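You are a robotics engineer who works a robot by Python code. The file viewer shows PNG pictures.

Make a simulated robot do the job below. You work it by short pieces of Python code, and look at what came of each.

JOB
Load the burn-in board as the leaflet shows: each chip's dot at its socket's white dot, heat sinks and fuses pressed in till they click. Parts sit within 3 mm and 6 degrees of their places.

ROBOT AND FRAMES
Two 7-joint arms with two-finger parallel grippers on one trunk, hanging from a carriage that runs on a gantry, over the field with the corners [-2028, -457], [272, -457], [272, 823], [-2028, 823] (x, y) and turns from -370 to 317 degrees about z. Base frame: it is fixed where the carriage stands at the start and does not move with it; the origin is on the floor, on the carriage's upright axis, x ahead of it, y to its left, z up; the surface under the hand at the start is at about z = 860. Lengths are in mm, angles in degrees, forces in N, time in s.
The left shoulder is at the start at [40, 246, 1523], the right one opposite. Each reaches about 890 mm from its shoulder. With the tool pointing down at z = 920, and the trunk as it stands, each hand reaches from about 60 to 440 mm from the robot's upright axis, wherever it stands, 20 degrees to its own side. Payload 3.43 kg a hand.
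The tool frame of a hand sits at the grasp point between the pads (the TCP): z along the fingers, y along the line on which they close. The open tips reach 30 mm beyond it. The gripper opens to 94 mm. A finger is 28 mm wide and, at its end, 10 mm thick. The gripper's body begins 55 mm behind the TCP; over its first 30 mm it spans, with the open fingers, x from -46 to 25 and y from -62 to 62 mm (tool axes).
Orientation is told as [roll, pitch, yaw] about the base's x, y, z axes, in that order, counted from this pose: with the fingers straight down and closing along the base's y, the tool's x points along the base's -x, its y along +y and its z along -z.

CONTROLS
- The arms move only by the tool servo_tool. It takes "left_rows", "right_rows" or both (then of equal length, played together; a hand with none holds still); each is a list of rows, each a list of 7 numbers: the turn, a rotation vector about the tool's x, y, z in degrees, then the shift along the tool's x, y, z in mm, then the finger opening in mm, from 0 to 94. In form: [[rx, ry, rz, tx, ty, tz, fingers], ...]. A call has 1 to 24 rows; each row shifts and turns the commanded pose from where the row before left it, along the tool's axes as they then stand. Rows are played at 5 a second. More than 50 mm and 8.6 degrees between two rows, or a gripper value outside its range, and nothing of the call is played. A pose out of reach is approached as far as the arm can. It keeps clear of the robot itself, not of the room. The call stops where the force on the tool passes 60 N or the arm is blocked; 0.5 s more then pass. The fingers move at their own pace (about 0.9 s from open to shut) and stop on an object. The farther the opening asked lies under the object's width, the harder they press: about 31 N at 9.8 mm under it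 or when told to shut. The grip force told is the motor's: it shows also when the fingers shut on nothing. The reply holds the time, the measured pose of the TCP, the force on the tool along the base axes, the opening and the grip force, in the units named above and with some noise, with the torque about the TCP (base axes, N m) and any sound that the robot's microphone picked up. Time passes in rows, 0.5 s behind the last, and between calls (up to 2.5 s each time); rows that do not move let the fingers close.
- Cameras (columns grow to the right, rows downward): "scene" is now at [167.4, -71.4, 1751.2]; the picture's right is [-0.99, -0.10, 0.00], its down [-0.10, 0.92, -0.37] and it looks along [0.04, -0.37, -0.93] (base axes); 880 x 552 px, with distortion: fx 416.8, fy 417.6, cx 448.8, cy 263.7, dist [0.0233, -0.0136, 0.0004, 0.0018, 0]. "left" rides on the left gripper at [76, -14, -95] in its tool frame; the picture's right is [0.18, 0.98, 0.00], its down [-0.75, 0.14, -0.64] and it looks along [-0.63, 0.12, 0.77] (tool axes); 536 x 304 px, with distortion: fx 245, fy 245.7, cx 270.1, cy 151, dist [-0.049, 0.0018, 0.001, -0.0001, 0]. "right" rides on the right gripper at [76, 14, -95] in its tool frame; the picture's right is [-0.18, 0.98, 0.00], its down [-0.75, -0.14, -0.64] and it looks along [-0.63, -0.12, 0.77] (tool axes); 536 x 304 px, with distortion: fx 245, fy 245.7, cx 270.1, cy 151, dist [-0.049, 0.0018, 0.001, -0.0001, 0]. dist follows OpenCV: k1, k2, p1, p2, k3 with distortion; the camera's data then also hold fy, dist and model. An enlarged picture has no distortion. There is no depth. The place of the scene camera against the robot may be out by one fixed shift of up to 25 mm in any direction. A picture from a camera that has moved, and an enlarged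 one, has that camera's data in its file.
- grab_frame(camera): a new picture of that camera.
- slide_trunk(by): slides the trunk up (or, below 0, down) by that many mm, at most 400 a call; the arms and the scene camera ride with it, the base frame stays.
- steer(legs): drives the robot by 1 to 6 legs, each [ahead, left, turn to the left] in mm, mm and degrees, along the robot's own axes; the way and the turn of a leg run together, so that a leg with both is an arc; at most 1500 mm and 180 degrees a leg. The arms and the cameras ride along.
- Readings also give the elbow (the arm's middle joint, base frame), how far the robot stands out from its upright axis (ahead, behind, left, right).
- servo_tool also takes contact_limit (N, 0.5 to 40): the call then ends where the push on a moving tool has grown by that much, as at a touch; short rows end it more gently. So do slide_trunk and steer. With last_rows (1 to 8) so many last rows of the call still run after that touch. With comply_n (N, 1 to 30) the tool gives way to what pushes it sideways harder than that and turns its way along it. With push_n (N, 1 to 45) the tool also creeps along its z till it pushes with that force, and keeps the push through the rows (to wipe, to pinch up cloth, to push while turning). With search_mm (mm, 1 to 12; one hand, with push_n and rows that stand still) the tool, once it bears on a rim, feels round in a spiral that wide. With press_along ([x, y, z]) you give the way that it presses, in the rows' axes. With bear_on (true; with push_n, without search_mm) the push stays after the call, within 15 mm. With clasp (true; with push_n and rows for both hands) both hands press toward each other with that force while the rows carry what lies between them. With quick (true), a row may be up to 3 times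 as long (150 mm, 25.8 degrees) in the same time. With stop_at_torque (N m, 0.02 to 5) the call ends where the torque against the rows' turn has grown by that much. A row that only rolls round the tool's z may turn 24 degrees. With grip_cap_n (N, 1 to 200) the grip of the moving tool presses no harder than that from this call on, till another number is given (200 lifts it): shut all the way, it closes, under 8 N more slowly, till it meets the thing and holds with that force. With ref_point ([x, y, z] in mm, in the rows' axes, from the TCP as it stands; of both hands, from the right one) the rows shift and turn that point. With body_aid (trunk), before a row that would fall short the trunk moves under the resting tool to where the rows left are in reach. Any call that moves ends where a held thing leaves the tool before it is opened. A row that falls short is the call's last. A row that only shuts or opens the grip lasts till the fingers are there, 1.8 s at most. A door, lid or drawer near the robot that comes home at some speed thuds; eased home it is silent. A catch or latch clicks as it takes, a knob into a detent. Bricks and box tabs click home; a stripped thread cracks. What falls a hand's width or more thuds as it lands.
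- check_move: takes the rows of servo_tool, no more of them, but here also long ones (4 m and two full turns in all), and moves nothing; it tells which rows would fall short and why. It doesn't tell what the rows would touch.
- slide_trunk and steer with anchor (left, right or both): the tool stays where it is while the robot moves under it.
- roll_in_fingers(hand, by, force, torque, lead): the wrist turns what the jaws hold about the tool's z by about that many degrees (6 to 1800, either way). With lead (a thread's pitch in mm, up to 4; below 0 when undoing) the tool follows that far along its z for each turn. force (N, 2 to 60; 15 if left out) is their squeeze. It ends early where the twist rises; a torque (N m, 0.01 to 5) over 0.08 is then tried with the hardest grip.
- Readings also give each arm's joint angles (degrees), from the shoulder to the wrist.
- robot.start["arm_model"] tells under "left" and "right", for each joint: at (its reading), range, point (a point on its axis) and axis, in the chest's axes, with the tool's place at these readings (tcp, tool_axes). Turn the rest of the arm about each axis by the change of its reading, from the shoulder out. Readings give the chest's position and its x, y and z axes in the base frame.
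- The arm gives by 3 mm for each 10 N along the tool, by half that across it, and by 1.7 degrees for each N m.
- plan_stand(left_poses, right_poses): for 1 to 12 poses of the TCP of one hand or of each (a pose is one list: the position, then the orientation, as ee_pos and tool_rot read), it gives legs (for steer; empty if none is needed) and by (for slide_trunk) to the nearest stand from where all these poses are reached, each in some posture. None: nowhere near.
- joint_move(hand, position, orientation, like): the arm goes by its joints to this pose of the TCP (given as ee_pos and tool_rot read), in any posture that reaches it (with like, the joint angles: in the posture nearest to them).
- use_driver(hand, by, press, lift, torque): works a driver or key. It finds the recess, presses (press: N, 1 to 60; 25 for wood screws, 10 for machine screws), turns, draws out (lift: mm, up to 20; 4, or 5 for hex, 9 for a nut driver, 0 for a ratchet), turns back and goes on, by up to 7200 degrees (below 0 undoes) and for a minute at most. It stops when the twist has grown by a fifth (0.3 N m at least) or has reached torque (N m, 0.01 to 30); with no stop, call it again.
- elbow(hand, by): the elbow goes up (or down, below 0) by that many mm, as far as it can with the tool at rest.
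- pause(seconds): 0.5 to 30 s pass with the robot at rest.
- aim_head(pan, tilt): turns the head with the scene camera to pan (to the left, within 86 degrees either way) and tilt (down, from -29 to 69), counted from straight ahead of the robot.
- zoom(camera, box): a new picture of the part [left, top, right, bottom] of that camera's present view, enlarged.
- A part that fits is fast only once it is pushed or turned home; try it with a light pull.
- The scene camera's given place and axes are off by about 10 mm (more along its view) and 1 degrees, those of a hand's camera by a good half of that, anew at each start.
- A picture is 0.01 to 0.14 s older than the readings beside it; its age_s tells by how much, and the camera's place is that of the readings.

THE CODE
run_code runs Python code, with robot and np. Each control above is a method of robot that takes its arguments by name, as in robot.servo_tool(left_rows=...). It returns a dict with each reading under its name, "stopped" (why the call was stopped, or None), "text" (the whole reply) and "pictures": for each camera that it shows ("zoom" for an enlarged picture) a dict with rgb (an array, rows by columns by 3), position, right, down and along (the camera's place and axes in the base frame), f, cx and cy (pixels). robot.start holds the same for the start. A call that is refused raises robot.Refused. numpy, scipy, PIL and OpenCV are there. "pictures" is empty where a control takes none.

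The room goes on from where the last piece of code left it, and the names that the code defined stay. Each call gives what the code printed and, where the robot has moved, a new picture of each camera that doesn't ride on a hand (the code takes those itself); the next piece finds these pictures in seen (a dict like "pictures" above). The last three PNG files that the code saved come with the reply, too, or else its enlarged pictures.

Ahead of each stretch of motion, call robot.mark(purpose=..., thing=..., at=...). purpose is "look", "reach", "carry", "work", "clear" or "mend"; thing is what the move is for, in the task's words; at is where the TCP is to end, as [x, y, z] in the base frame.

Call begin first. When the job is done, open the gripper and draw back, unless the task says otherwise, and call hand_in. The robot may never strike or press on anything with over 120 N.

Request:
begin()

```text
The code runs in /workdir/runs/start0.
time: 0.0
left_ee_pos: [458.2, -70.6, 1128.7]
left_tool_rot: [0.0, -0.1, 0.0]
left_ft_force: [0.3, -0.4, -0.9]
left_moment: [0.02, -0.02, -0.01]
left_width: 94.1
left_finger_force: 0.0
left_joint angles: [23.8, -12.2, -42.4, 83.0, 22.2, -110.0, 22.3]
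left_elbow: [195.2, 153.5, 1235.5]
right_ee_pos: [287.6, -424.7, 1143.7]
right_tool_rot: [0.0, 0.0, 0.0]
right_ft_force: [-0.2, 1.0, 0.0]
right_moment: [-0.02, 0.02, 0.03]
right_width: 93.9
right_finger_force: 0.0
right_joint angles: [-33.0, 98.2, 3.7, 126.6, -61.8, -11.3, 126.4]
right_elbow: [95.0, -581.3, 1550.1]
trunk travel left (down, up): [-676.0, 105.0]
robot x, y, heading: [0.7, -0.7, -0.0]
stands out: [508.0, 94.0, 314.0, 657.0]
chest position: [0.2, 0.4, 1522.7]
chest axes: [[1.0, 0.0, 0.0], [0.0, 1.0, 0.0], [0.0, 0.0, 1.0]]
head pan, tilt: [-84.1, 68.1]
at 0 s; pictures: scene
```

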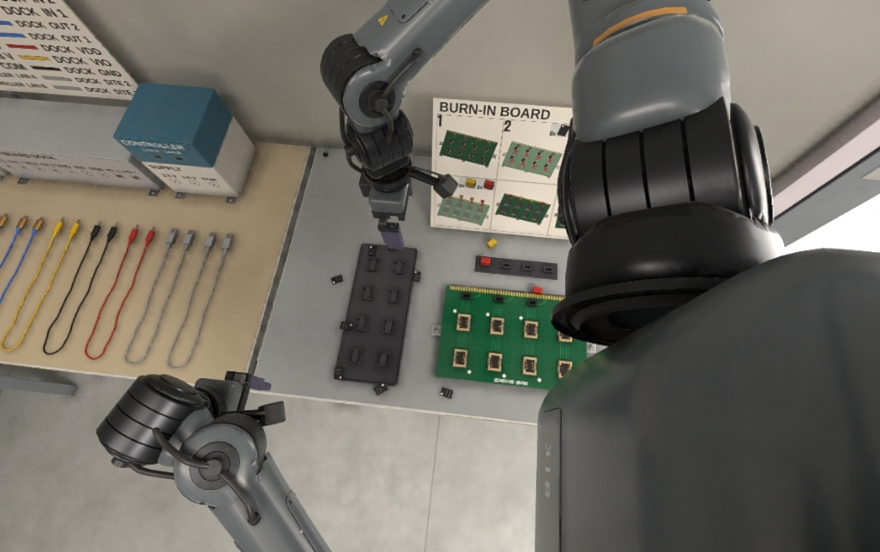

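```python
import json, os
from PIL import Image
print(robot.start.keys())
print(robot.start['arm_model'])
for k,v in robot.start['pictures'].items():
    print(k,{a:b for a,b in v.items() if a!='rgb'})
def save(p,name):
    Image.fromarray(p['rgb']).save(name)
r=robot.zoom(camera='scene',box=[420,90,600,245]); save(r['pictures']['zoom'],'z1.png'); print(r['text'])
r=robot.grab_frame(camera='left'); save(r['pictures']['left'],'l.png')
r=robot.grab_frame(camera='right'); save(r['pictures']['right'],'r.png')
print({a:b for a,b in r['pictures']['right'].items() if a!='rgb'})
```

```text
dict_keys(['stopped', 'text', 'time', 'left_ee_pos', 'left_tool_rot', 'left_ft_force', 'left_moment', 'left_width', 'left_finger_force', 'left_joint angles', 'left_elbow', 'right_ee_pos', 'right_tool_rot', 'right_ft_force', 'right_moment', 'right_width', 'right_finger_force', 'right_joint angles', 'right_elbow', 'trunk travel left (down, up)', 'robot x, y, heading', 'stands out', 'chest position', 'chest axes', 'head pan, tilt', 'pictures', 'arm_model'])
{'left': {'at': [23.78, -12.23, -42.41, 82.99, 22.17, -109.96, 22.35], 'range': [[-66.0, 170.0], [-23.0, 147.0], [-147.0, 147.0], [2.0, 144.0], [-84.0, 84.0], [-115.0, 115.0], [-172.0, 172.0]], 'point': [[40.0, 173.2, 0.0], [40.0, 246.2, 0.0], [80.1, 224.7, -90.9], [192.8, 153.8, -289.6], [390.0, -42.7, -229.5], [457.9, -70.7, -202.9], [457.9, -70.7, -257.9]], 'axis': [[0.0, -1.0, 0.0], [0.9151, 0.0, 0.4032], [-0.3941, 0.2118, 0.8943], [-0.6802, -0.7216, -0.1288], [-0.3156, 0.1298, 0.94], [-0.3802, -0.9249, 0.0], [0.0, 0.0, 1.0]], 'slides': [False, False, False, False, False, False, False], 'tcp': [457.9, -70.7, -392.9], 'tool_axes': [[-1.0, 0.0, 0.0], [0.0, 1.0, 0.0], [0.0, 0.0, -1.0]]}, 'right': {'at': [-32.97, 98.19, 3.72, 126.6, -61.75,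 -11.28, 126.42], 'range': [[-66.0, 170.0], [-23.0, 147.0], [-147.0, 147.0], [2.0, 144.0], [-84.0, 84.0], [-115.0, 115.0], [-172.0, 172.0]], 'point': [[40.0, -173.2, 0.0], [40.0, -246.2, 0.0], [47.9, -346.8, 12.2], [93.5, -581.2, 25.2], [296.8, -436.8, -112.3], [287.8, -424.5, -188.9], [287.8, -424.5, -243.9]], 'axis': [[0.0, -1.0, 0.0], [-0.8389, 0.0, 0.5443], [0.0775, -0.9898, 0.1195], [0.4832, 0.1422, 0.8639], [0.5822, -0.7891, -0.1957], [0.8047, 0.5937, 0.0001], [0.0, 0.0002, -1.0]], 'slides': [False, False, False, False, False, False, False], 'tcp': [287.7, -424.4, -378.9], 'tool_axes': [[-1.0, 0.0, 0.0], [0.0, 1.0, 0.0002], [0.0, 0.0002, -1.0]]}}
scene {'position': array([ 167.4,  -71.4, 1751.2]), 'right': array([-0.9947, -0.1031,  0.    ]), 'down': array([-0.0956,  0.923 , -0.3728]), 'along': array([ 0.0384, -0.3708, -0.9279]), 'f': 416.8, 'cx': 448.8, 'cy': 263.7, 'fy': 417.6, 'dist': array([ 0.0233, -0.0136,  0.0004,  0.0018,  0.    ]), 'model': 'radial', 'age_s': 0.025}
right {'position': array([ 210.9, -411.8, 1238.6]), 'right': array([ 0.184 ,  0.9829, -0.001 ]), 'down': array([ 0.7538, -0.1405,  0.6418]), 'along': array([ 0.6308, -0.1188, -0.7669]), 'f': 245.0, 'cx': 270.1, 'cy': 151.0, 'fy': 245.7, 'dist': array([-0.049 ,  0.0018,  0.001 , -0.0001,  0.    ]), 'model': 'radial', 'age_s': 0.023}
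left {'position': array([ 382.6,  -85.1, 1225.2]), 'right': array([-1.861e-01,  9.825e-01, -4.000e-04]), 'down': array([0.7536, 0.1429, 0.6416]), 'along': array([ 0.6305,  0.1192, -0.767 ]), 'f': 245.0, 'cx': 270.1, 'cy': 151.0, 'fy': 245.7, 'dist': array([-0.049 ,  0.0018,  0.001 , -0.0001,  0.    ]), 'model': 'radial', 'age_s': 0.036}
3.56 times; it has an f, cx and cy of its own
{'position': array([ 210.9, -411.8, 1238.6]), 'right': array([ 0.184 ,  0.9829, -0.001 ]), 'down': array([ 0.7538, -0.1405,  0.6418]), 'along': array([ 0.6308, -0.1188, -0.7669]), 'f': 245.0, 'cx': 270.1, 'cy': 151.0, 'fy': 245.7, 'dist': array([-0.049 ,  0.0018,  0.001 , -0.0001,  0.    ]), 'model': 'radial', 'age_s': 0.023}
at 0 s; pictures: z1.png, l.png, r.png
```

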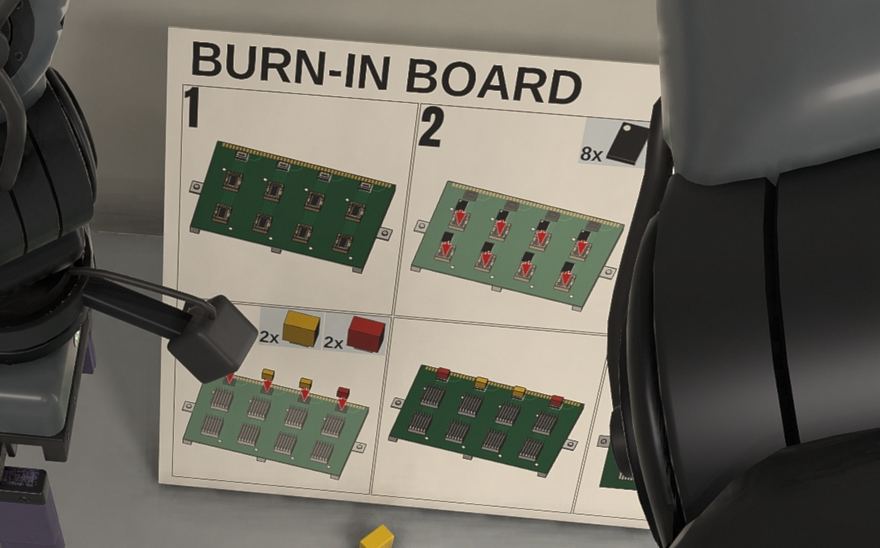

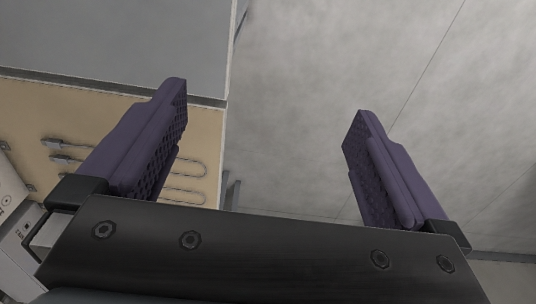

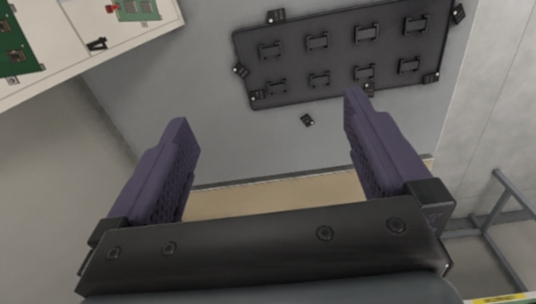

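```python
r=robot.zoom(camera='scene',box=[310,235,470,405]); save(r['pictures']['zoom'],'z1.png'); print(r['text'])
r=robot.zoom(camera='scene',box=[420,230,620,410]); save(r['pictures']['zoom'],'z2.png'); print(r['text'])
r=robot.zoom(camera='scene',box=[430,165,570,240]); save(r['pictures']['zoom'],'z3.png'); print(r['text'])
```

```text
3.24 times; it has an f, cx and cy of its own
3.06 times; it has an f, cx and cy of its own
6.31 times; it has an f, cx and cy of its own
at 0 s; pictures: z1.png, z2.png, z3.png
```

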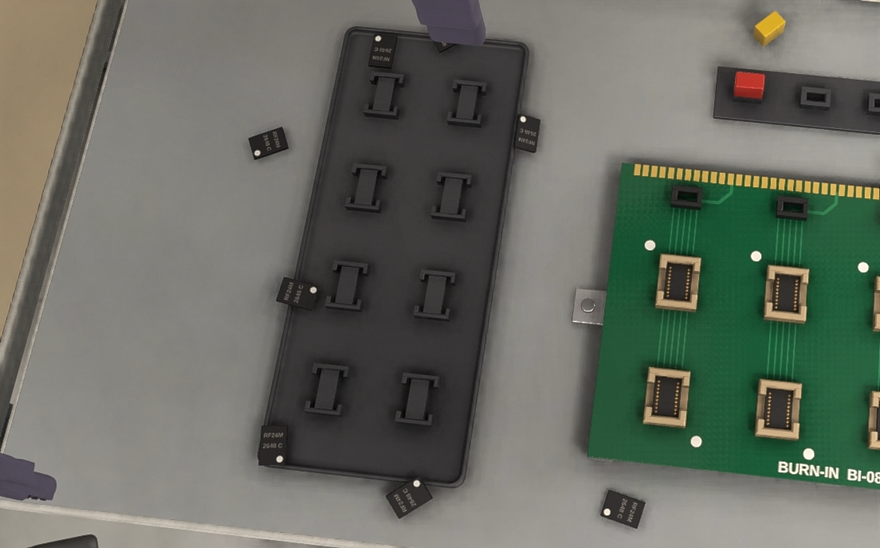

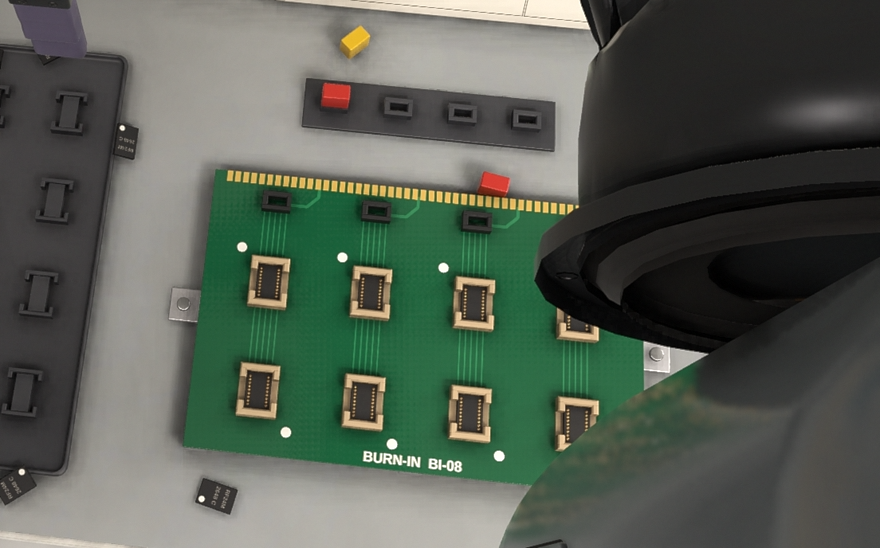

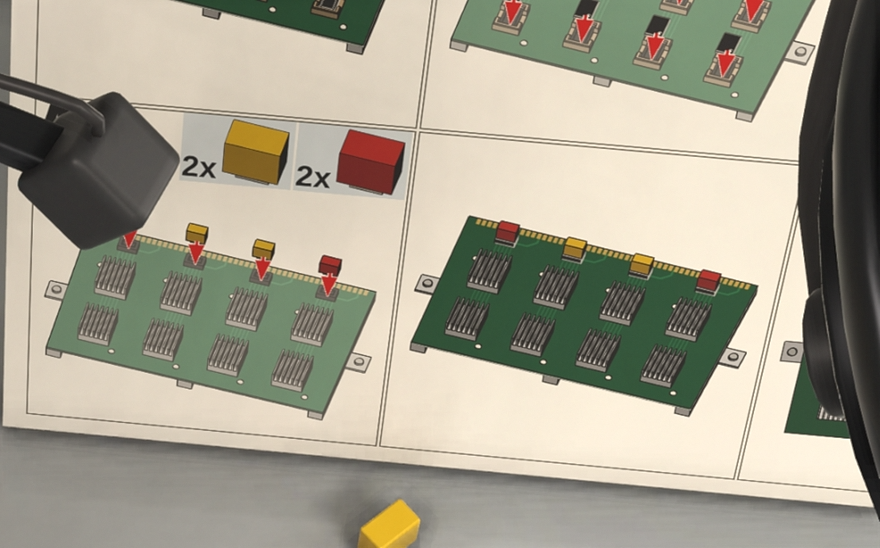

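```python
import cv2, pickle
from scipy.spatial.transform import Rotation as Rot
from scipy.optimize import least_squares
np.set_printoptions(precision=2,suppress=True,linewidth=160)
R0=np.diag([-1.,1,-1])
def rpy2R(rpy): return Rot.from_euler('xyz',rpy,degrees=True).as_matrix()@R0
def R2rpy(R): return Rot.from_matrix(R@R0.T).as_euler('xyz',degrees=True)
def camR(p): 
    M=np.array([p['right'],p['down'],p['along']]).T
    u,s,vt=np.linalg.svd(M); return u@vt
def norm_xy(p,uv):
    uv=np.array(uv,float).reshape(-1,2)
    K=np.array([[p['f'],0,p['cx']],[0,p.get('fy',p['f']),p['cy']],[0,0,1]])
    d=np.array(p.get('dist',np.zeros(5)),float)
    return cv2.undistortPoints(uv.reshape(-1,1,2),K,d).reshape(-1,2)
def rays(p,uv):
    n=norm_xy(p,uv); d=np.c_[n,np.ones(len(n))]@camR(p).T
    return d/np.linalg.norm(d,axis=1,keepdims=True)
def onz(p,uv,z):
    d=rays(p,uv); c=np.array(p['position'])
    return c+d*((z-c[2])/d[:,2])[:,None]
def tri(obs):
    A=np.zeros((3,3));b=np.zeros(3)
    for p,uv in obs:
        d=rays(p,uv)[0]; M=np.eye(3)-np.outer(d,d); A+=M; b+=M@p['position']
    X=np.linalg.solve(A,b)
    return X,[np.linalg.norm(np.cross(X-p['position'],rays(p,uv)[0])) for p,uv in obs]
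S0=robot.start['pictures']['scene']
print(onz(S0,[[449,285],[436,376],[515,335],[363,243],[417,249],[398,385],[334,380],[431,226],[560,238],[313,147],[253,388],[540,424],[492,243]],860))
Rr=robot.grab_frame(camera='right')['pictures']['right']
print(tri([(S0,[431,226]),(Rr,[185,24])]))
print(tri([(S0,[337,279]),(Rr,[307,120])]))
print(tri([(S0,[380,388]),(Rr,[458,14])]))
z=robot.zoom(camera='right',box=[215,0,480,140]); save(z['pictures']['zoom'],'z1.png'); print({a:b for a,b in z['pictures']['zoom'].items() if a!='rgb'}, z['pictures']['zoom']['rgb'].shape)
z=robot.zoom(camera='right',box=[225,40,335,130]); save(z['pictures']['zoom'],'z2.png')
z=robot.zoom(camera='right',box=[340,0,480,110]); save(z['pictures']['zoom'],'z3.png')
print(z.keys())
```

```text
[[ 198.52 -376.13  860.  ]
 [ 205.   -175.33  860.  ]
 [  45.64 -278.03  860.  ]
 [ 410.38 -458.82  860.  ]
 [ 282.06 -456.64  860.  ]
 [ 280.84 -149.44  860.  ]
 [ 414.01 -145.8   860.  ]
 [ 256.64 -519.59  860.  ]
 [ -49.51 -519.35  860.  ]
 [ 587.83 -714.57  860.  ]
 [ 575.81 -113.58  860.  ]
 [ -11.05 -105.35  860.  ]
 [ 108.75 -490.03  860.  ]]
(array([ 278.34, -587.72,  732.99]), [np.float64(9.56433378226618), np.float64(9.564333782266107)])
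(array([ 471.68, -382.48,  829.79]), [np.float64(11.174531326852108), np.float64(11.174531326852042)])
(array([ 326.  , -142.79,  831.65]), [np.float64(4.499828353125812), np.float64(4.4998283531258805)])
{'position': array([ 210.9, -411.8, 1238.6]), 'right': array([ 0.18,  0.98, -0.  ]), 'down': array([ 0.75, -0.14,  0.64]), 'along': array([ 0.63, -0.12, -0.77]), 'f': 469.2, 'cx': 107.9, 'cy': 317.4, 'age_s': 0.023} (306, 536, 3)
dict_keys(['stopped', 'text', '2.56 times; it has an f, cx and cy of its own', 'pictures'])
at 0 s; pictures: z1.png, z2.png, z3.png
```

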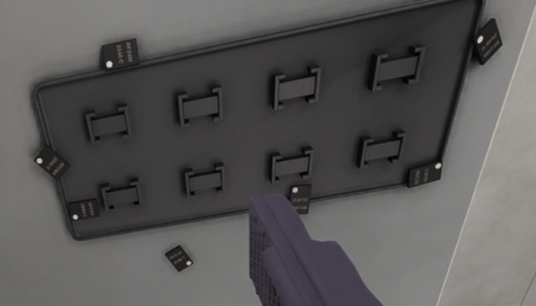

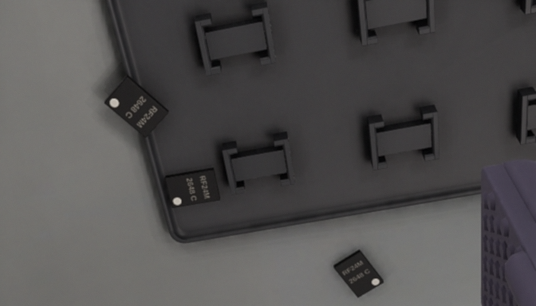

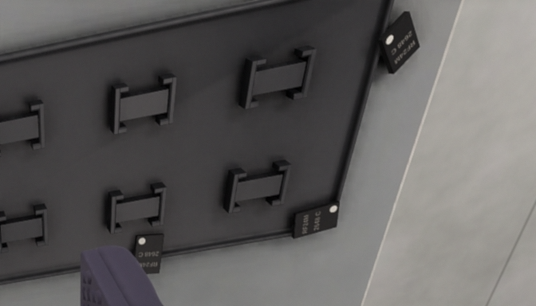

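```python
AM=robot.start['arm_model']
def fk(hand,q,full=False):
    m=AM[hand]; R=np.eye(3); t=np.zeros(3); pts=[]
    for i in range(7):
        a=np.array(m['axis'][i]); a=a/np.linalg.norm(a); p=np.array(m['point'][i])
        pts.append(R@p+t)
        Ri=Rot.from_rotvec(a*np.radians(q[i]-m['at'][i])).as_matrix()
        t=R@(p-Ri@p)+t; R=R@Ri
    P=R@np.array(m['tcp'])+t; Rt=R@np.array(m['tool_axes']).T
    return (P,Rt,np.array(pts)) if full else (P,Rt)
def ik(hand,P,Rt,q0,w=0.02):
    rg=np.array(AM[hand]['range']); mid=rg.mean(1); half=(rg[:,1]-rg[:,0])/2
    def f(q):
        p,R=fk(hand,q)
        return np.r_[p-P, 300*Rot.from_matrix(R@Rt.T).as_rotvec(), w*50*((q-mid)/half)**3]
    s=least_squares(f,np.clip(q0,rg[:,0]+1,rg[:,1]-1),bounds=(rg[:,0],rg[:,1]))
    return s.x,np.linalg.norm(s.fun[:6])
def Rz(a): return Rot.from_euler('z',a,degrees=True).as_matrix()
for stand in ([45,0,1523],[45,60,1423],[45,60,1373],[45,100,1373]):
    print(stand)
    C=np.array(stand,float); Rc=Rz(-90)
    for hand,pts in (('left',[[450,-380],[410,-160],[330,-450],[190,-150],[150,-330],[-60,-330],[-60,-240],[150,-240],[110,-490]]),('right',[[150,-330],[150,-240],[-60,-240],[-300,-420],[-300,-180],[110,-490]])):
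        for x,y in pts:
            q,e=ik(hand,Rc.T@(np.array([x,y,893])-C),Rc.T@rpy2R([0,0,-90]),np.array([0,30,0,90,0,-30,0.]))
            print('  ',hand,x,y,np.round(q),round(e,1))
```

```text
[45, 0, 1523]
   left 450 -380 [ -1.  14.  17.  74. -49. -71.  30.] 0.0
   left 410 -160 [ -4.  67. -61. 105. -28. -37.  96.] 0.0
   left 330 -450 [ 11.  15.  -6.  66. -48. -69.  50.] 0.0
   left 190 -150 [-10.  37. -55. 106. -31. -67.  91.] 0.0
   left 150 -330 [  0.  12. -30.  85. -44. -75.  73.] 0.0
   left -60 -330 [ 18.  -8. -55.  57. -35. -71.  89.] 0.0
   left -60 -240 [  7.  -2. -62.  72. -25. -77.  86.] 0.0
   left 150 -240 [ -8.  21. -39.  97. -39. -73.  81.] 0.0
   left 110 -490 [ 31.   1. -39.  43. -44. -61.  75.] 0.0
   right 150 -330 [ 18.  -8. -55.  57. -35. -71.  89.] 0.0
   right 150 -240 [  8.  -2. -62.  72. -25. -77.  86.] 0.0
   right -60 -240 [ -8.  21. -39.  96. -39. -73.  80.] 0.0
   right -300 -420 [  5.  15.   5.  70. -49. -71.  40.] 0.0
   right -300 -180 [ -4.  63. -57. 104. -34. -39.  97.] 0.0
   right 110 -490 [ 38. -23. -28.  15.  -3. -58.  38.] 0.1
[45, 60, 1423]
   left 450 -380 [  7.   4.  14.  86.  31. -94. -45.] 0.0
   left 410 -160 [ 11.  75. -61. 118. -50. -35. 115.] 0.0
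   left 330 -450 [ 16.   2.  11.  75. -39. -92.  27.] 0.0
   left 190 -150 [-24.  21. -40. 121.  39. -89.   6.] 0.0
   left 150 -330 [ -1.   3. -29.  97.  26. -95.   3.] 0.0
   left -60 -330 [ 14. -12. -41.  72. -17. -90.  59.] 0.0
   left -60 -240 [  5.  -6. -55.  86.   7. -94.  48.] 0.0
   left 150 -240 [-11.  11. -37. 110.  28. -94.  10.] 0.0
   left 110 -490 [ 35.  -3. -21.  48. -53. -78.  71.] 0.0
   right 150 -330 [ 14. -12. -41.  72. -17. -90.  59.] 0.0
   right 150 -240 [  5.  -6. -55.  86.   7. -94.  48.] 0.0
   right -60 -240 [-11.  11. -37. 110.  28. -94.  10.] 0.0
   right -300 -420 [ 11.   2.  19.  81. -31. -93.  12.] 0.0
   right -300 -180 [-26.  -3.   9. 118.  48. -92. -57.] 0.0
   right 110 -490 [ 43. -18. -28.  29. -25. -73.  56.] 0.0
[45, 60, 1373]
   left 450 -380 [   6.    7.   13.   94.   24. -102.  -38.] 0.0
   left 410 -160 [ -31.    2.   10.  127.   47. -100.  -54.] 0.0
   left 330 -450 [  15.    4.   -3.   85.   26. -100.  -23.] 0.0
   left 190 -150 [-19.  28. -45. 130.  37. -97.  14.] 0.0
   left 150 -330 [   1.    6.  -31.  104.   24. -104.    8.] 0.0
   left -60 -330 [ 14. -12. -48.  80.  15. -99.  34.] 0.0
   left -60 -240 [   7.   -5.  -59.   93.   17. -102.   42.] 0.0
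   left 150 -240 [  -9.   14.  -38.  118.   24. -103.   16.] 0.0
   left 110 -490 [ 28.  -9. -10.  64. -37. -94.  50.] 0.0
   right 150 -330 [ 14. -12. -48.  80.  15. -99.  34.] 0.0
   right 150 -240 [   7.   -5.  -59.   93.   17. -102.   42.] 0.0
   right -60 -240 [  -9.   14.  -38.  118.   24. -103.   16.] 0.0
   right -300 -420 [  10.    6.    4.   90.   25. -101.  -30.] 0.0
   right -300 -180 [ -29.    5.    5.  126.   44. -100.  -46.] 0.0
   right 110 -490 [ 45. -16. -27.  36. -47. -79.  77.] 0.0
[45, 100, 1373]
   left 450 -380 [  12.    7.   12.   86.   23. -101.  -36.] 0.0
   left 410 -160 [ -25.    5.    9.  123.   42. -102.  -48.] 0.0
   left 330 -450 [ 22.   3.  -3.  75.  26. -98. -24.] 0.0
   left 190 -150 [ -17.   22.  -38.  126.   33. -100.   11.] 0.0
   left 150 -330 [   6.    3.  -29.   97.   25. -103.    4.] 0.0
   left -60 -330 [ 18. -15. -41.  73.   6. -96.  37.] 0.0
   left -60 -240 [  10.   -8.  -54.   88.   18. -101.   37.] 0.0
   left 150 -240 [  -5.   10.  -34.  112.   23. -103.   12.] 0.0
   left 110 -490 [ 43.  -6. -15.  43. -54. -82.  69.] 0.0
   right 150 -330 [ 18. -15. -41.  73.   6. -96.  37.] 0.0
   right 150 -240 [  10.   -8.  -54.   88.   18. -101.   37.] 0.0
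   right -60 -240 [  -5.   10.  -34.  112.   23. -103.   12.] 0.0
   right -300 -420 [ 17.   5.   4.  81.  25. -99. -30.] 0.0
   right -300 -180 [ -23.    6.    5.  122.   40. -102.  -41.] 0.0
   right 110 -490 [ 50. -21. -21.  24. -15. -77.  44.] 0.0
at 0 s; pictures: none, as the robot has not moved
```

```python
LOG=[]
def rd(r):
    return {k:v for k,v in r.items() if k not in('pictures','text')}
robot.mark(purpose='reach',thing='burn-in board',at=[-26,-450,1129])
r=robot.steer(legs=[[27,42,-90]]); print(r['text'])
r=robot.aim_head(pan=0,tilt=69); print(r['text']); LAST=r
```

```text
time: 4.2
left_ee_pos: [-40.2, -446.4, 1130.0]
left_tool_rot: [0.0, 0.0, -91.7]
left_ft_force: [-0.2, 1.1, 0.5]
left_moment: [0.04, 0.01, -0.01]
left_width: 94.1
left_finger_force: 0.1
left_joint angles: [23.8, -12.2, -42.4, 83.0, 22.2, -110.0, 22.4]
left_elbow: [190.7, -185.2, 1233.2]
right_ee_pos: [-387.6, -266.1, 1143.6]
right_tool_rot: [0.0, 0.0, -91.8]
right_ft_force: [-0.6, 0.4, 0.6]
right_moment: [-0.01, -0.02, 0.02]
right_width: 93.9
right_finger_force: 0.0
right_joint angles: [-32.9, 98.2, 3.7, 126.6, -61.8, -11.3, 126.4]
right_elbow: [-541.6, -65.0, 1545.5]
trunk travel left (down, up): [-676.0, 105.0]
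robot x, y, heading: [43.9, 11.3, -91.5]
stands out: [508.0, 94.0, 314.0, 657.0]
chest position: [43.5, 10.8, 1522.9]
chest axes: [[-0.0295, -0.9996, 0.0], [0.9996, -0.0295, -0.0003], [0.0003, 0.0, 1.0]]
head pan, tilt: [-84.1, 68.1]
time: 6.2
left_ee_pos: [-39.8, -446.3, 1129.9]
left_tool_rot: [0.0, 0.0, -91.7]
left_ft_force: [0.0, -0.2, -0.3]
left_moment: [0.01, 0.01, -0.02]
left_width: 94.1
left_finger_force: 0.1
left_joint angles: [23.8, -12.2, -42.4, 83.0, 22.2, -110.0, 22.3]
left_elbow: [192.2, -185.8, 1230.6]
right_ee_pos: [-387.2, -266.1, 1143.4]
right_tool_rot: [0.0, 0.0, -91.8]
right_ft_force: [0.1, 1.0, -1.5]
right_moment: [-0.01, -0.03, 0.02]
right_width: 93.9
right_finger_force: 0.1
right_joint angles: [-33.0, 98.2, 3.7, 126.6, -61.8, -11.3, 126.4]
right_elbow: [-541.6, -65.0, 1545.5]
trunk travel left (down, up): [-676.0, 105.0]
robot x, y, heading: [43.9, 11.3, -91.5]
stands out: [508.0, 94.0, 314.0, 657.0]
chest position: [43.7, 10.8, 1522.9]
chest axes: [[-0.0293, -0.9996, 0.0], [0.9996, -0.0293, 0.0], [0.0, 0.0, 1.0]]
head pan, tilt: [-0.1, 68.8]
at 6 s; pictures: scene
```

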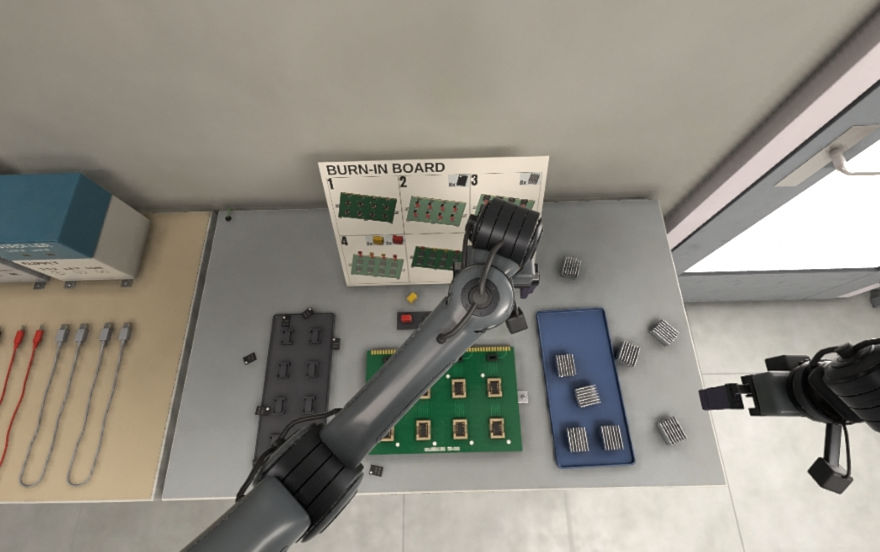

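```python
SHOTS={}
def shot(name,cam,box=None,fn=None):
    if box is None:
        p=robot.grab_frame(camera=cam)['pictures'][cam]
    else:
        p=robot.zoom(camera=cam,box=[int(round(b)) for b in box])['pictures']['zoom']
    p=dict(p); p['cam']=cam
    if cam!='scene':
        p['P']=np.array(LAST[cam+'_ee_pos']); p['rpy']=np.array(LAST[cam+'_tool_rot'])
    SHOTS[name]=p
    if fn: save(p,fn)
    return p
p=shot('S1','scene'); print({a:b for a,b in p.items() if a!='rgb'})
g=robot.grab_frame(camera='left'); print(g.keys(), g['text'])
shot('L1','left',fn='l.png'); shot('R1','right',fn='r.png')
shot('S1b','scene',[520,245,740,475],'z1.png')
```

```text
{'position': array([  37.6, -220.3, 1750.3]), 'right': array([-1.  ,  0.03,  0.  ]), 'down': array([ 0.03,  0.93, -0.36]), 'along': array([-0.01, -0.36, -0.93]), 'f': 416.8, 'cx': 448.8, 'cy': 263.7, 'fy': 417.6, 'dist': array([ 0.02, -0.01,  0.  ,  0.  ,  0.  ]), 'model': 'radial', 'age_s': 0.033, 'cam': 'scene'}
dict_keys(['stopped', 'text', 'taken', 'pictures']) taken
at 6 s; pictures: l.png, r.png, z1.png
```

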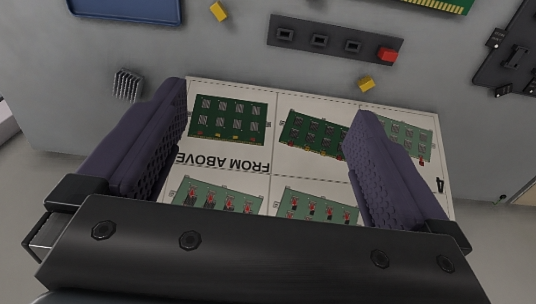

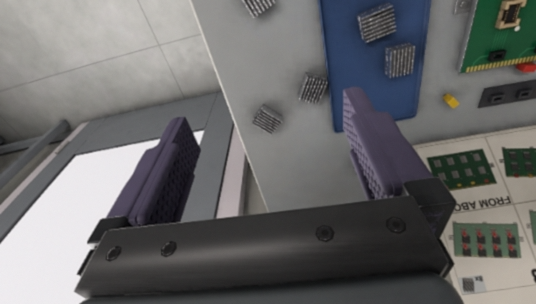

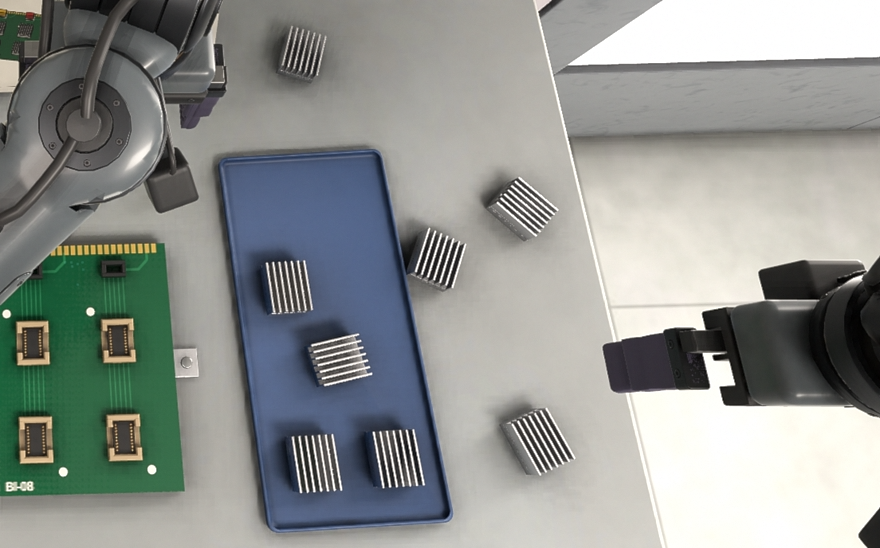

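```python
def save2(p,name,scale=1.6,rot=0):
    im=Image.fromarray(p['rgb']).rotate(rot,expand=True)
    im.resize((int(im.width*scale),int(im.height*scale)),Image.LANCZOS).save(name)
save2(shot('L1a','left',[180,85,285,150]),'z1.png',1.8,180)
save2(shot('L1b','left',[160,165,280,215]),'z2.png',1.8,180)
save2(shot('L1c','left',[195,0,415,100]),'z3.png',1.8,180)
```

```text
at 6 s; pictures: z1.png, z2.png, z3.png
```

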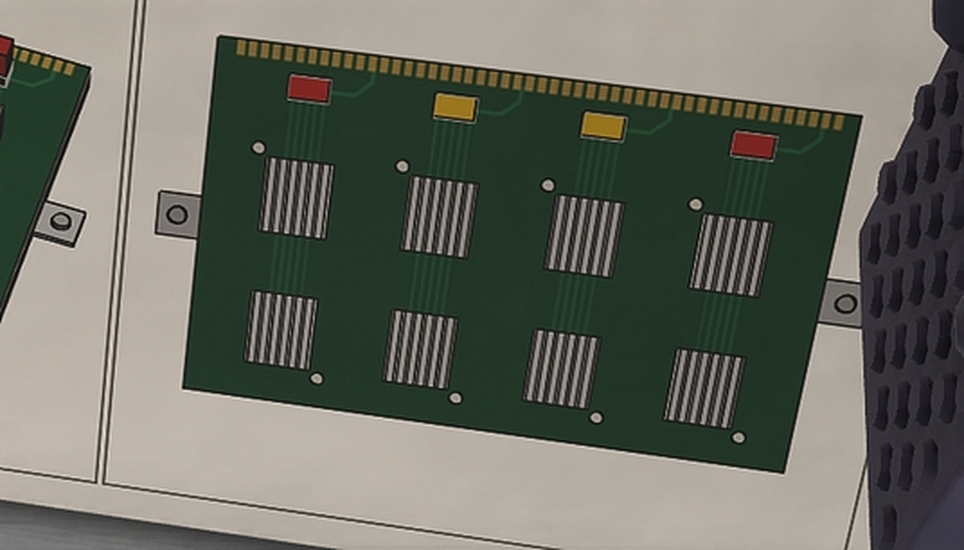

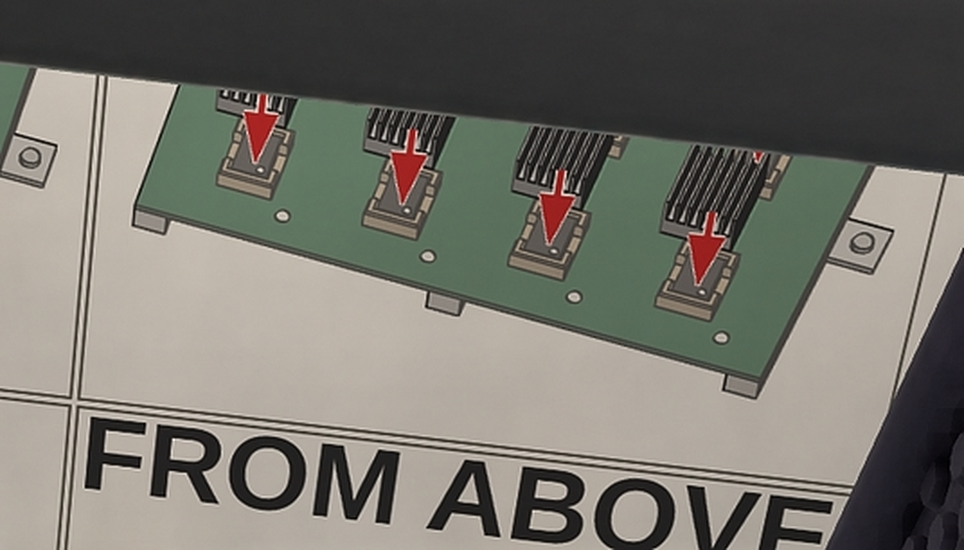

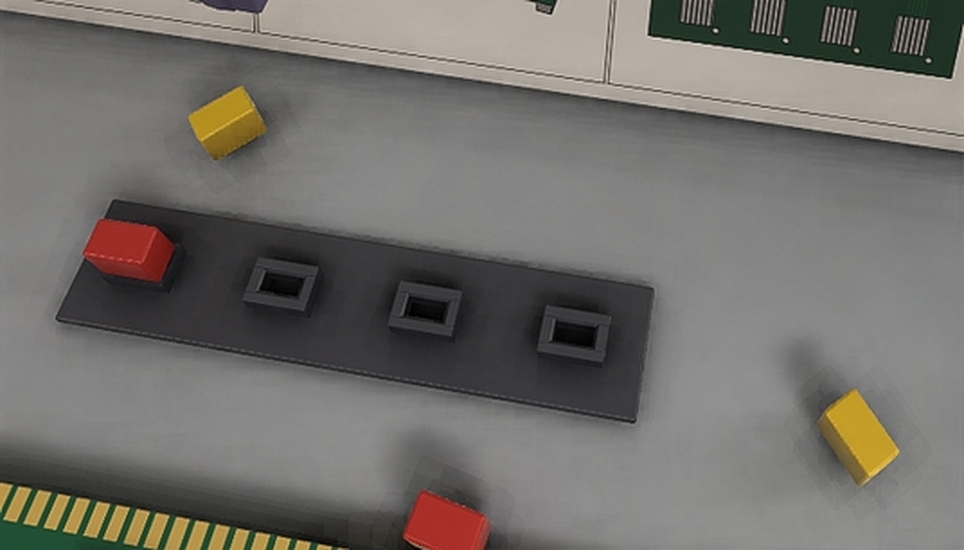

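```python
save2(shot('S1c','scene',[400,165,550,245]),'z1.png',1.2)
save2(shot('S1d','scene',[545,345,645,465]),'z2.png',1.2)
save2(shot('S1e','scene',[600,305,700,455]),'z3.png',1.2)
```

```text
at 6 s; pictures: z1.png, z2.png, z3.png
```

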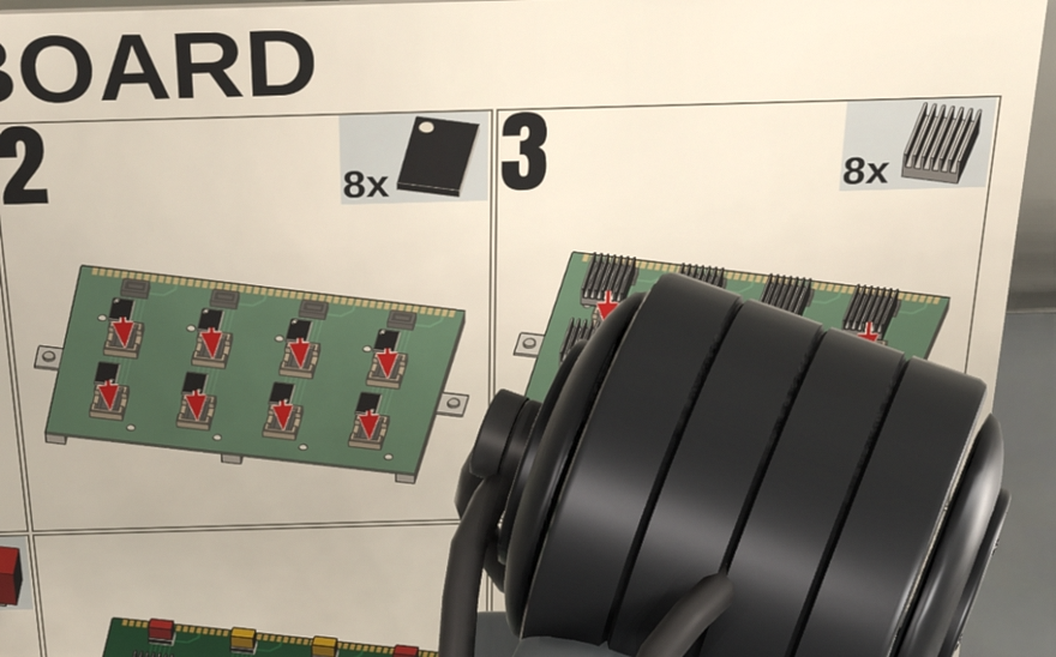

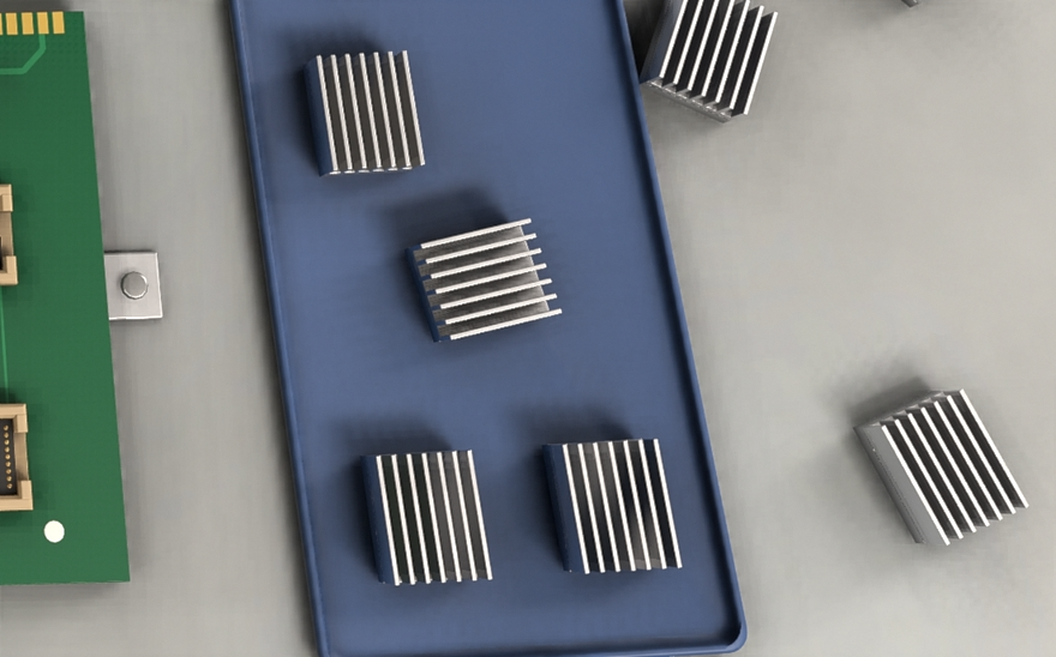

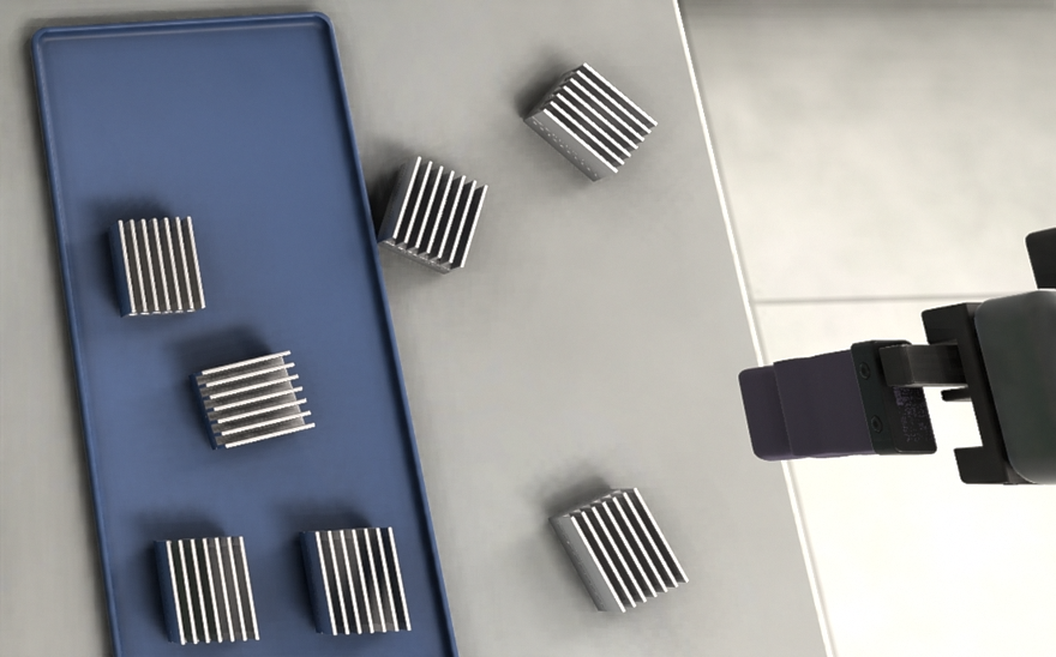

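```python
save2(shot('L1f1','left',[110,70,230,170]),'z1.png',1.8)
save2(shot('L1f2','left',[310,100,430,200]),'z2.png',1.8)
save2(shot('S1f','scene',[690,370,790,425]),'z3.png',1.0)
for n,b in dict(a=[230,295,350,375],b=[230,390,330,450],c=[350,415,450,485],d=[440,335,540,400],e=[440,400,540,460],f=[385,280,470,335],g=[540,245,620,300]).items():
    shot('S1_'+n,'scene',b)
for n,b in dict(a=[440,0,536,100],b=[330,20,420,100],c=[250,10,340,70],d=[180,0,270,50],e=[85,55,175,110],f=[390,0,480,50]).items():
    shot('L1_'+n,'left',b)
for n,b in dict(a=[440,0,536,60],b=[440,50,536,115],c=[340,0,440,85],d=[240,70,340,140],e=[130,110,230,200],f=[320,80,420,170]).items():
    shot('R1_'+n,'right',b)
```

```text
at 6 s; pictures: z1.png, z2.png, z3.png
```

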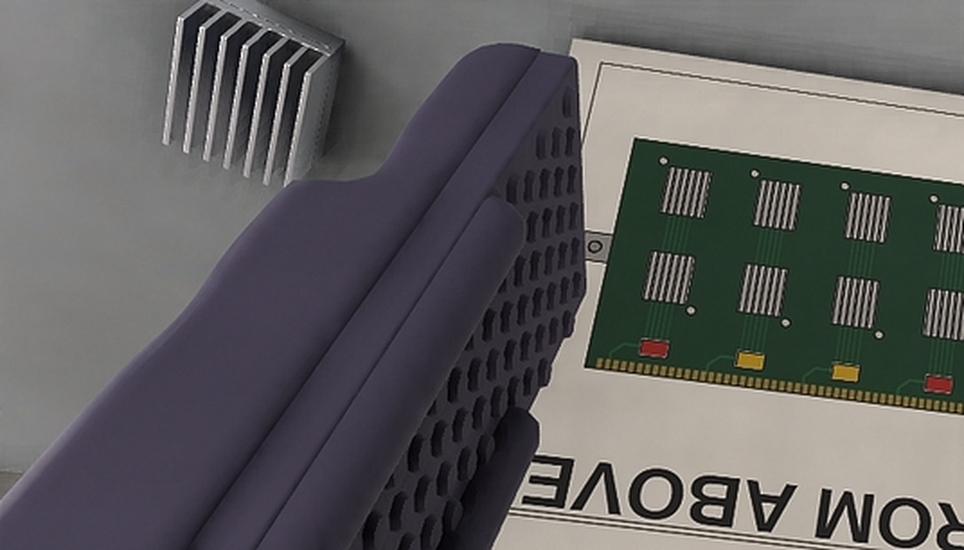

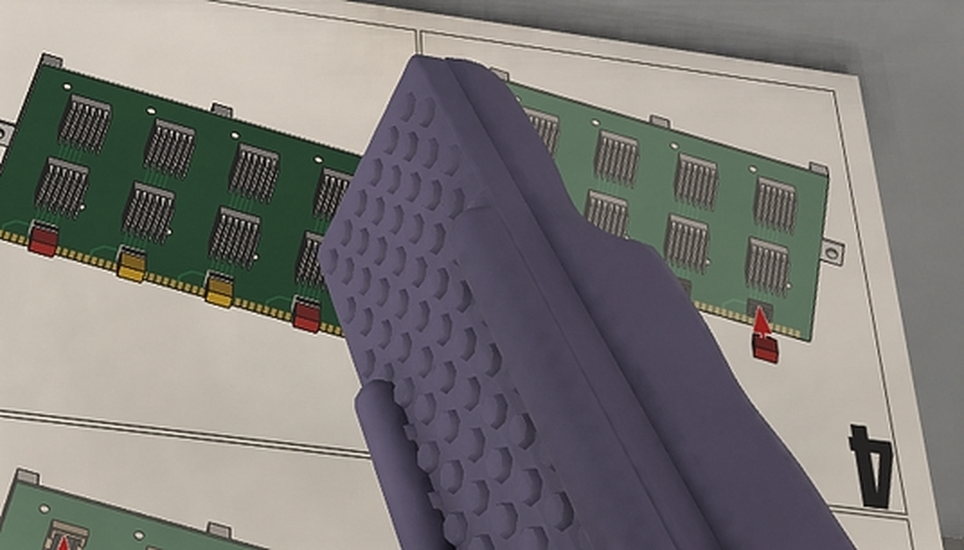

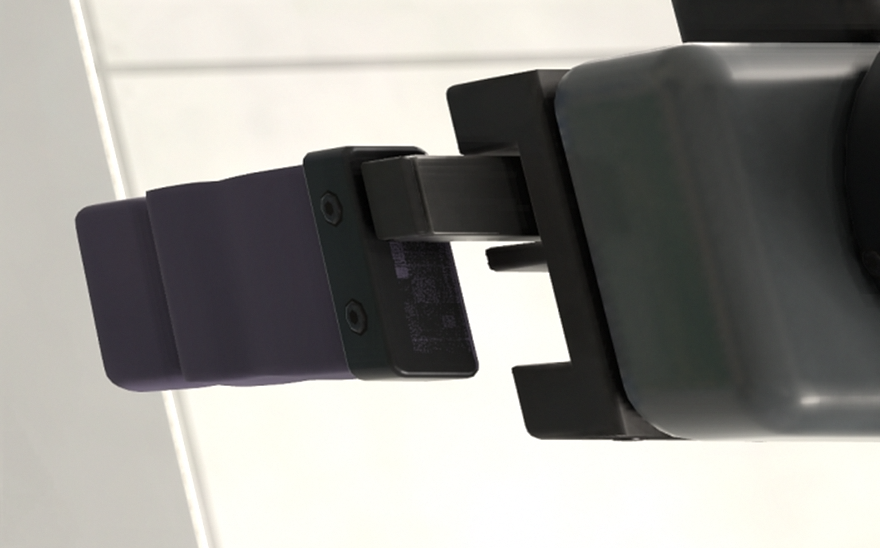

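```python
def pose2R(tx,ty,yaw): return Rot.from_rotvec(np.radians([tx,ty,0])).as_matrix()@Rz(yaw)@R0
def R2pose(R,near=-90):
    zz=-R[:,2]; ax=np.cross([0,0,1],zz); s=np.linalg.norm(ax); ang=np.degrees(np.arctan2(s,zz[2]))
    tv=ax/s*ang if s>1e-9 else np.zeros(3)
    M=Rot.from_rotvec(np.radians(tv)).as_matrix().T@R@R0.T
    yaw=np.degrees(np.arctan2(M[1,0],M[0,0])); yaw=near+((yaw-near+180)%360-180)
    return np.array([tv[0],tv[1],yaw])
YAW={'left':-90.,'right':-90.}; WID={'left':94.,'right':94.}
def cur(h):
    P=np.array(LAST[h+'_ee_pos'],float); R=rpy2R(LAST[h+'_tool_rot'])
    return P,R,R2pose(R,YAW[h])
def sstep(u): u=np.clip(u,0,1); return u*u*(3-2*u)
def dense_path(pts,rad=40):
    pts=[np.array(p,float) for p in pts]; out=[pts[0]]
    for i in range(1,len(pts)-1):
        a,b,c=pts[i-1],pts[i],pts[i+1]; la=np.linalg.norm(b-a); lc=np.linalg.norm(c-b)
        if la<1e-6 or lc<1e-6: continue
        ra=min(rad,la*(0.5 if i>1 else 0.7)); rc=min(rad,lc*(0.5 if i<len(pts)-2 else 0.7))
        p0=b+(a-b)/la*ra; p2=b+(c-b)/lc*rc
        for t in np.linspace(0,1,20): out.append((1-t)**2*p0+2*t*(1-t)*b+t*t*p2)
    out.append(pts[-1]); out=np.array(out)
    s=np.r_[0,np.cumsum(np.linalg.norm(np.diff(out,axis=0),axis=1))]
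    u=np.linspace(0,1,600)*max(s[-1],1e-9)
    return np.array([np.interp(u,s+np.arange(len(s))*1e-9,out[:,k]) for k in range(3)]).T,s[-1]
def plan(h,pts,ori=None,w=None,v=36,wm=8.0,owin=(0,1),wwin=(0,1),rad=40,nmin=1,start=None):
    P,R,o=cur(h) if start is None else start
    D,L=dense_path([P]+list(pts),rad); u=np.linspace(0,1,len(D))
    o1=o if ori is None else np.array(ori,float)
    fo=np.clip((u-owin[0])/(owin[1]-owin[0]),0,1); fo=0.6*fo+0.4*sstep(fo)
    O=o+(o1-o)*fo[:,None]
    w0=WID[h]; w1=w0 if w is None else w
    W=w0+(w1-w0)*np.clip((u-wwin[0])/(wwin[1]-wwin[0]),0,1)
    c=np.r_[0,np.cumsum(np.maximum(np.linalg.norm(np.diff(D,axis=0),axis=1)/v,np.linalg.norm(np.diff(O,axis=0),axis=1)/wm)+1e-9)]
    T=c[-1]; n=max(nmin,int(np.ceil(T+(1 if T>2 else 0))))
    st=np.ones(n)
    if T>2: st[0]=st[-1]=0.5
    cs=np.cumsum(st)/st.sum()*T
    poses=[]
    for x in cs:
        Pn=np.array([np.interp(x,c,D[:,k]) for k in range(3)]); On=np.array([np.interp(x,c,O[:,k]) for k in range(3)])
        poses.append((Pn,On,float(np.interp(x,c,W))))
    return poses
def to_rows(h,poses,start=None):
    P,R,o=cur(h) if start is None else start; rows=[]
    for Pn,On,w in poses:
        Rn=pose2R(*On)
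        rows.append([*np.degrees(Rot.from_matrix(R.T@Rn).as_rotvec()),*(R.T@(Pn-P)),w]); P,R=Pn,Rn
    return [[float(x) for x in r] for r in rows]
def brief(r,h):
    extra={k:v for k,v in r.items() if k not in robot.start and k!='pictures'}
    print(f"t={r['time']} {h} pos={r[h+'_ee_pos']} rot={r[h+'_tool_rot']} F={r[h+'_ft_force']} M={r[h+'_moment']} w={r[h+'_width']} g={r[h+'_finger_force']} q={np.round(r[h+'_joint angles']).astype(int).tolist()} stop={r['stopped']}",extra if extra else '')
def run(h,poses,**kw):
    global LAST
    for i in range(0,len(poses),24):
        ch=poses[i:i+24]
        r=robot.servo_tool(**{h+'_rows':to_rows(h,ch)},**kw); LAST=r; LOG.append(rd(r))
        YAW[h]=R2pose(rpy2R(r[h+'_tool_rot']),ch[-1][1][2])[2]; WID[h]=ch[-1][2]
        if r['stopped']: break
    brief(r,h); return r
def chk(h,poses):
    r=robot.check_move(**{h+'_rows':to_rows(h,poses[:24])}); print(r['text']); return r
ps=plan('left',[[75,-290,1010]],ori=[0,0,-90],w=40)
print(len(ps)); chk('left',ps)
robot.mark(purpose='reach',thing='chip',at=[75,-290,1010])
r=run('left',ps); print(r['pictures'].keys())
shot('L2','left',fn='l.png')
```

```text
8
every row is in reach
t=8.3 left pos=[75.8, -287.1, 1009.6] rot=[0.1, -0.1, -89.9] F=[-0.3, -0.1, -0.2] M=[0.02, -0.01, 0.0] w=39.6 g=0.0 q=[-4, 10, -47, 108, 26, -98, 24] stop=None {"left joints allow a turn about the tool's z of": [250.0, -180.0]}
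dict_keys([])
at 8 s; pictures: scene, l.png
```

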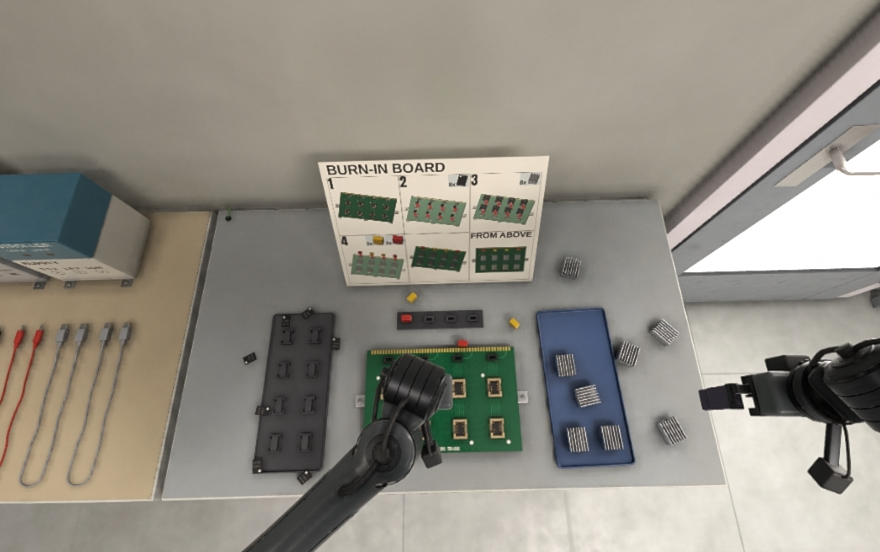

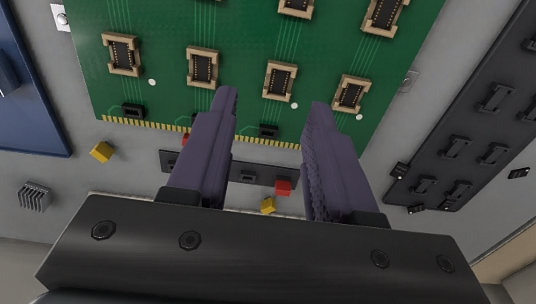

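```python
print(r['text'])
save2(shot('L2a','left',[170,35,250,100]),'z1.png',1.8)
save2(shot('L2b','left',[250,45,380,125]),'z2.png',1.8)
save2(shot('L2c','left',[80,85,200,175]),'z3.png',1.8)
```

```text
time: 8.3
left_ee_pos: [75.8, -287.1, 1009.6]
left_tool_rot: [0.1, -0.1, -89.9]
left_ft_force: [-0.3, -0.1, -0.2]
left_moment: [0.02, -0.01, 0.0]
left_width: 39.6
left_finger_force: 0.0
left_joint angles: [-4.4, 10.1, -47.4, 107.6, 25.9, -97.9, 24.2]
left_elbow: [328.8, -33.9, 1185.7]
right_ee_pos: [-387.4, -266.2, 1143.5]
right_tool_rot: [0.0, 0.0, -91.8]
right_ft_force: [0.1, 0.7, 0.4]
right_moment: [0.01, 0.0, -0.01]
right_width: 93.9
right_finger_force: 0.1
right_joint angles: [-33.0, 98.2, 3.7, 126.6, -61.7, -11.3, 126.4]
right_elbow: [-541.6, -65.0, 1545.5]
left joints allow a turn about the tool's z of: [250.0, -180.0]
trunk travel left (down, up): [-676.0, 105.0]
robot x, y, heading: [43.9, 11.3, -91.5]
stands out: [356.0, 94.0, 354.0, 657.0]
chest position: [43.7, 10.7, 1522.9]
chest axes: [[-0.0293, -0.9996, 0.0001], [0.9996, -0.0293, -0.0001], [0.0001, 0.0001, 1.0]]
head pan, tilt: [-0.1, 68.8]
at 8 s; pictures: z1.png, z2.png, z3.png
```

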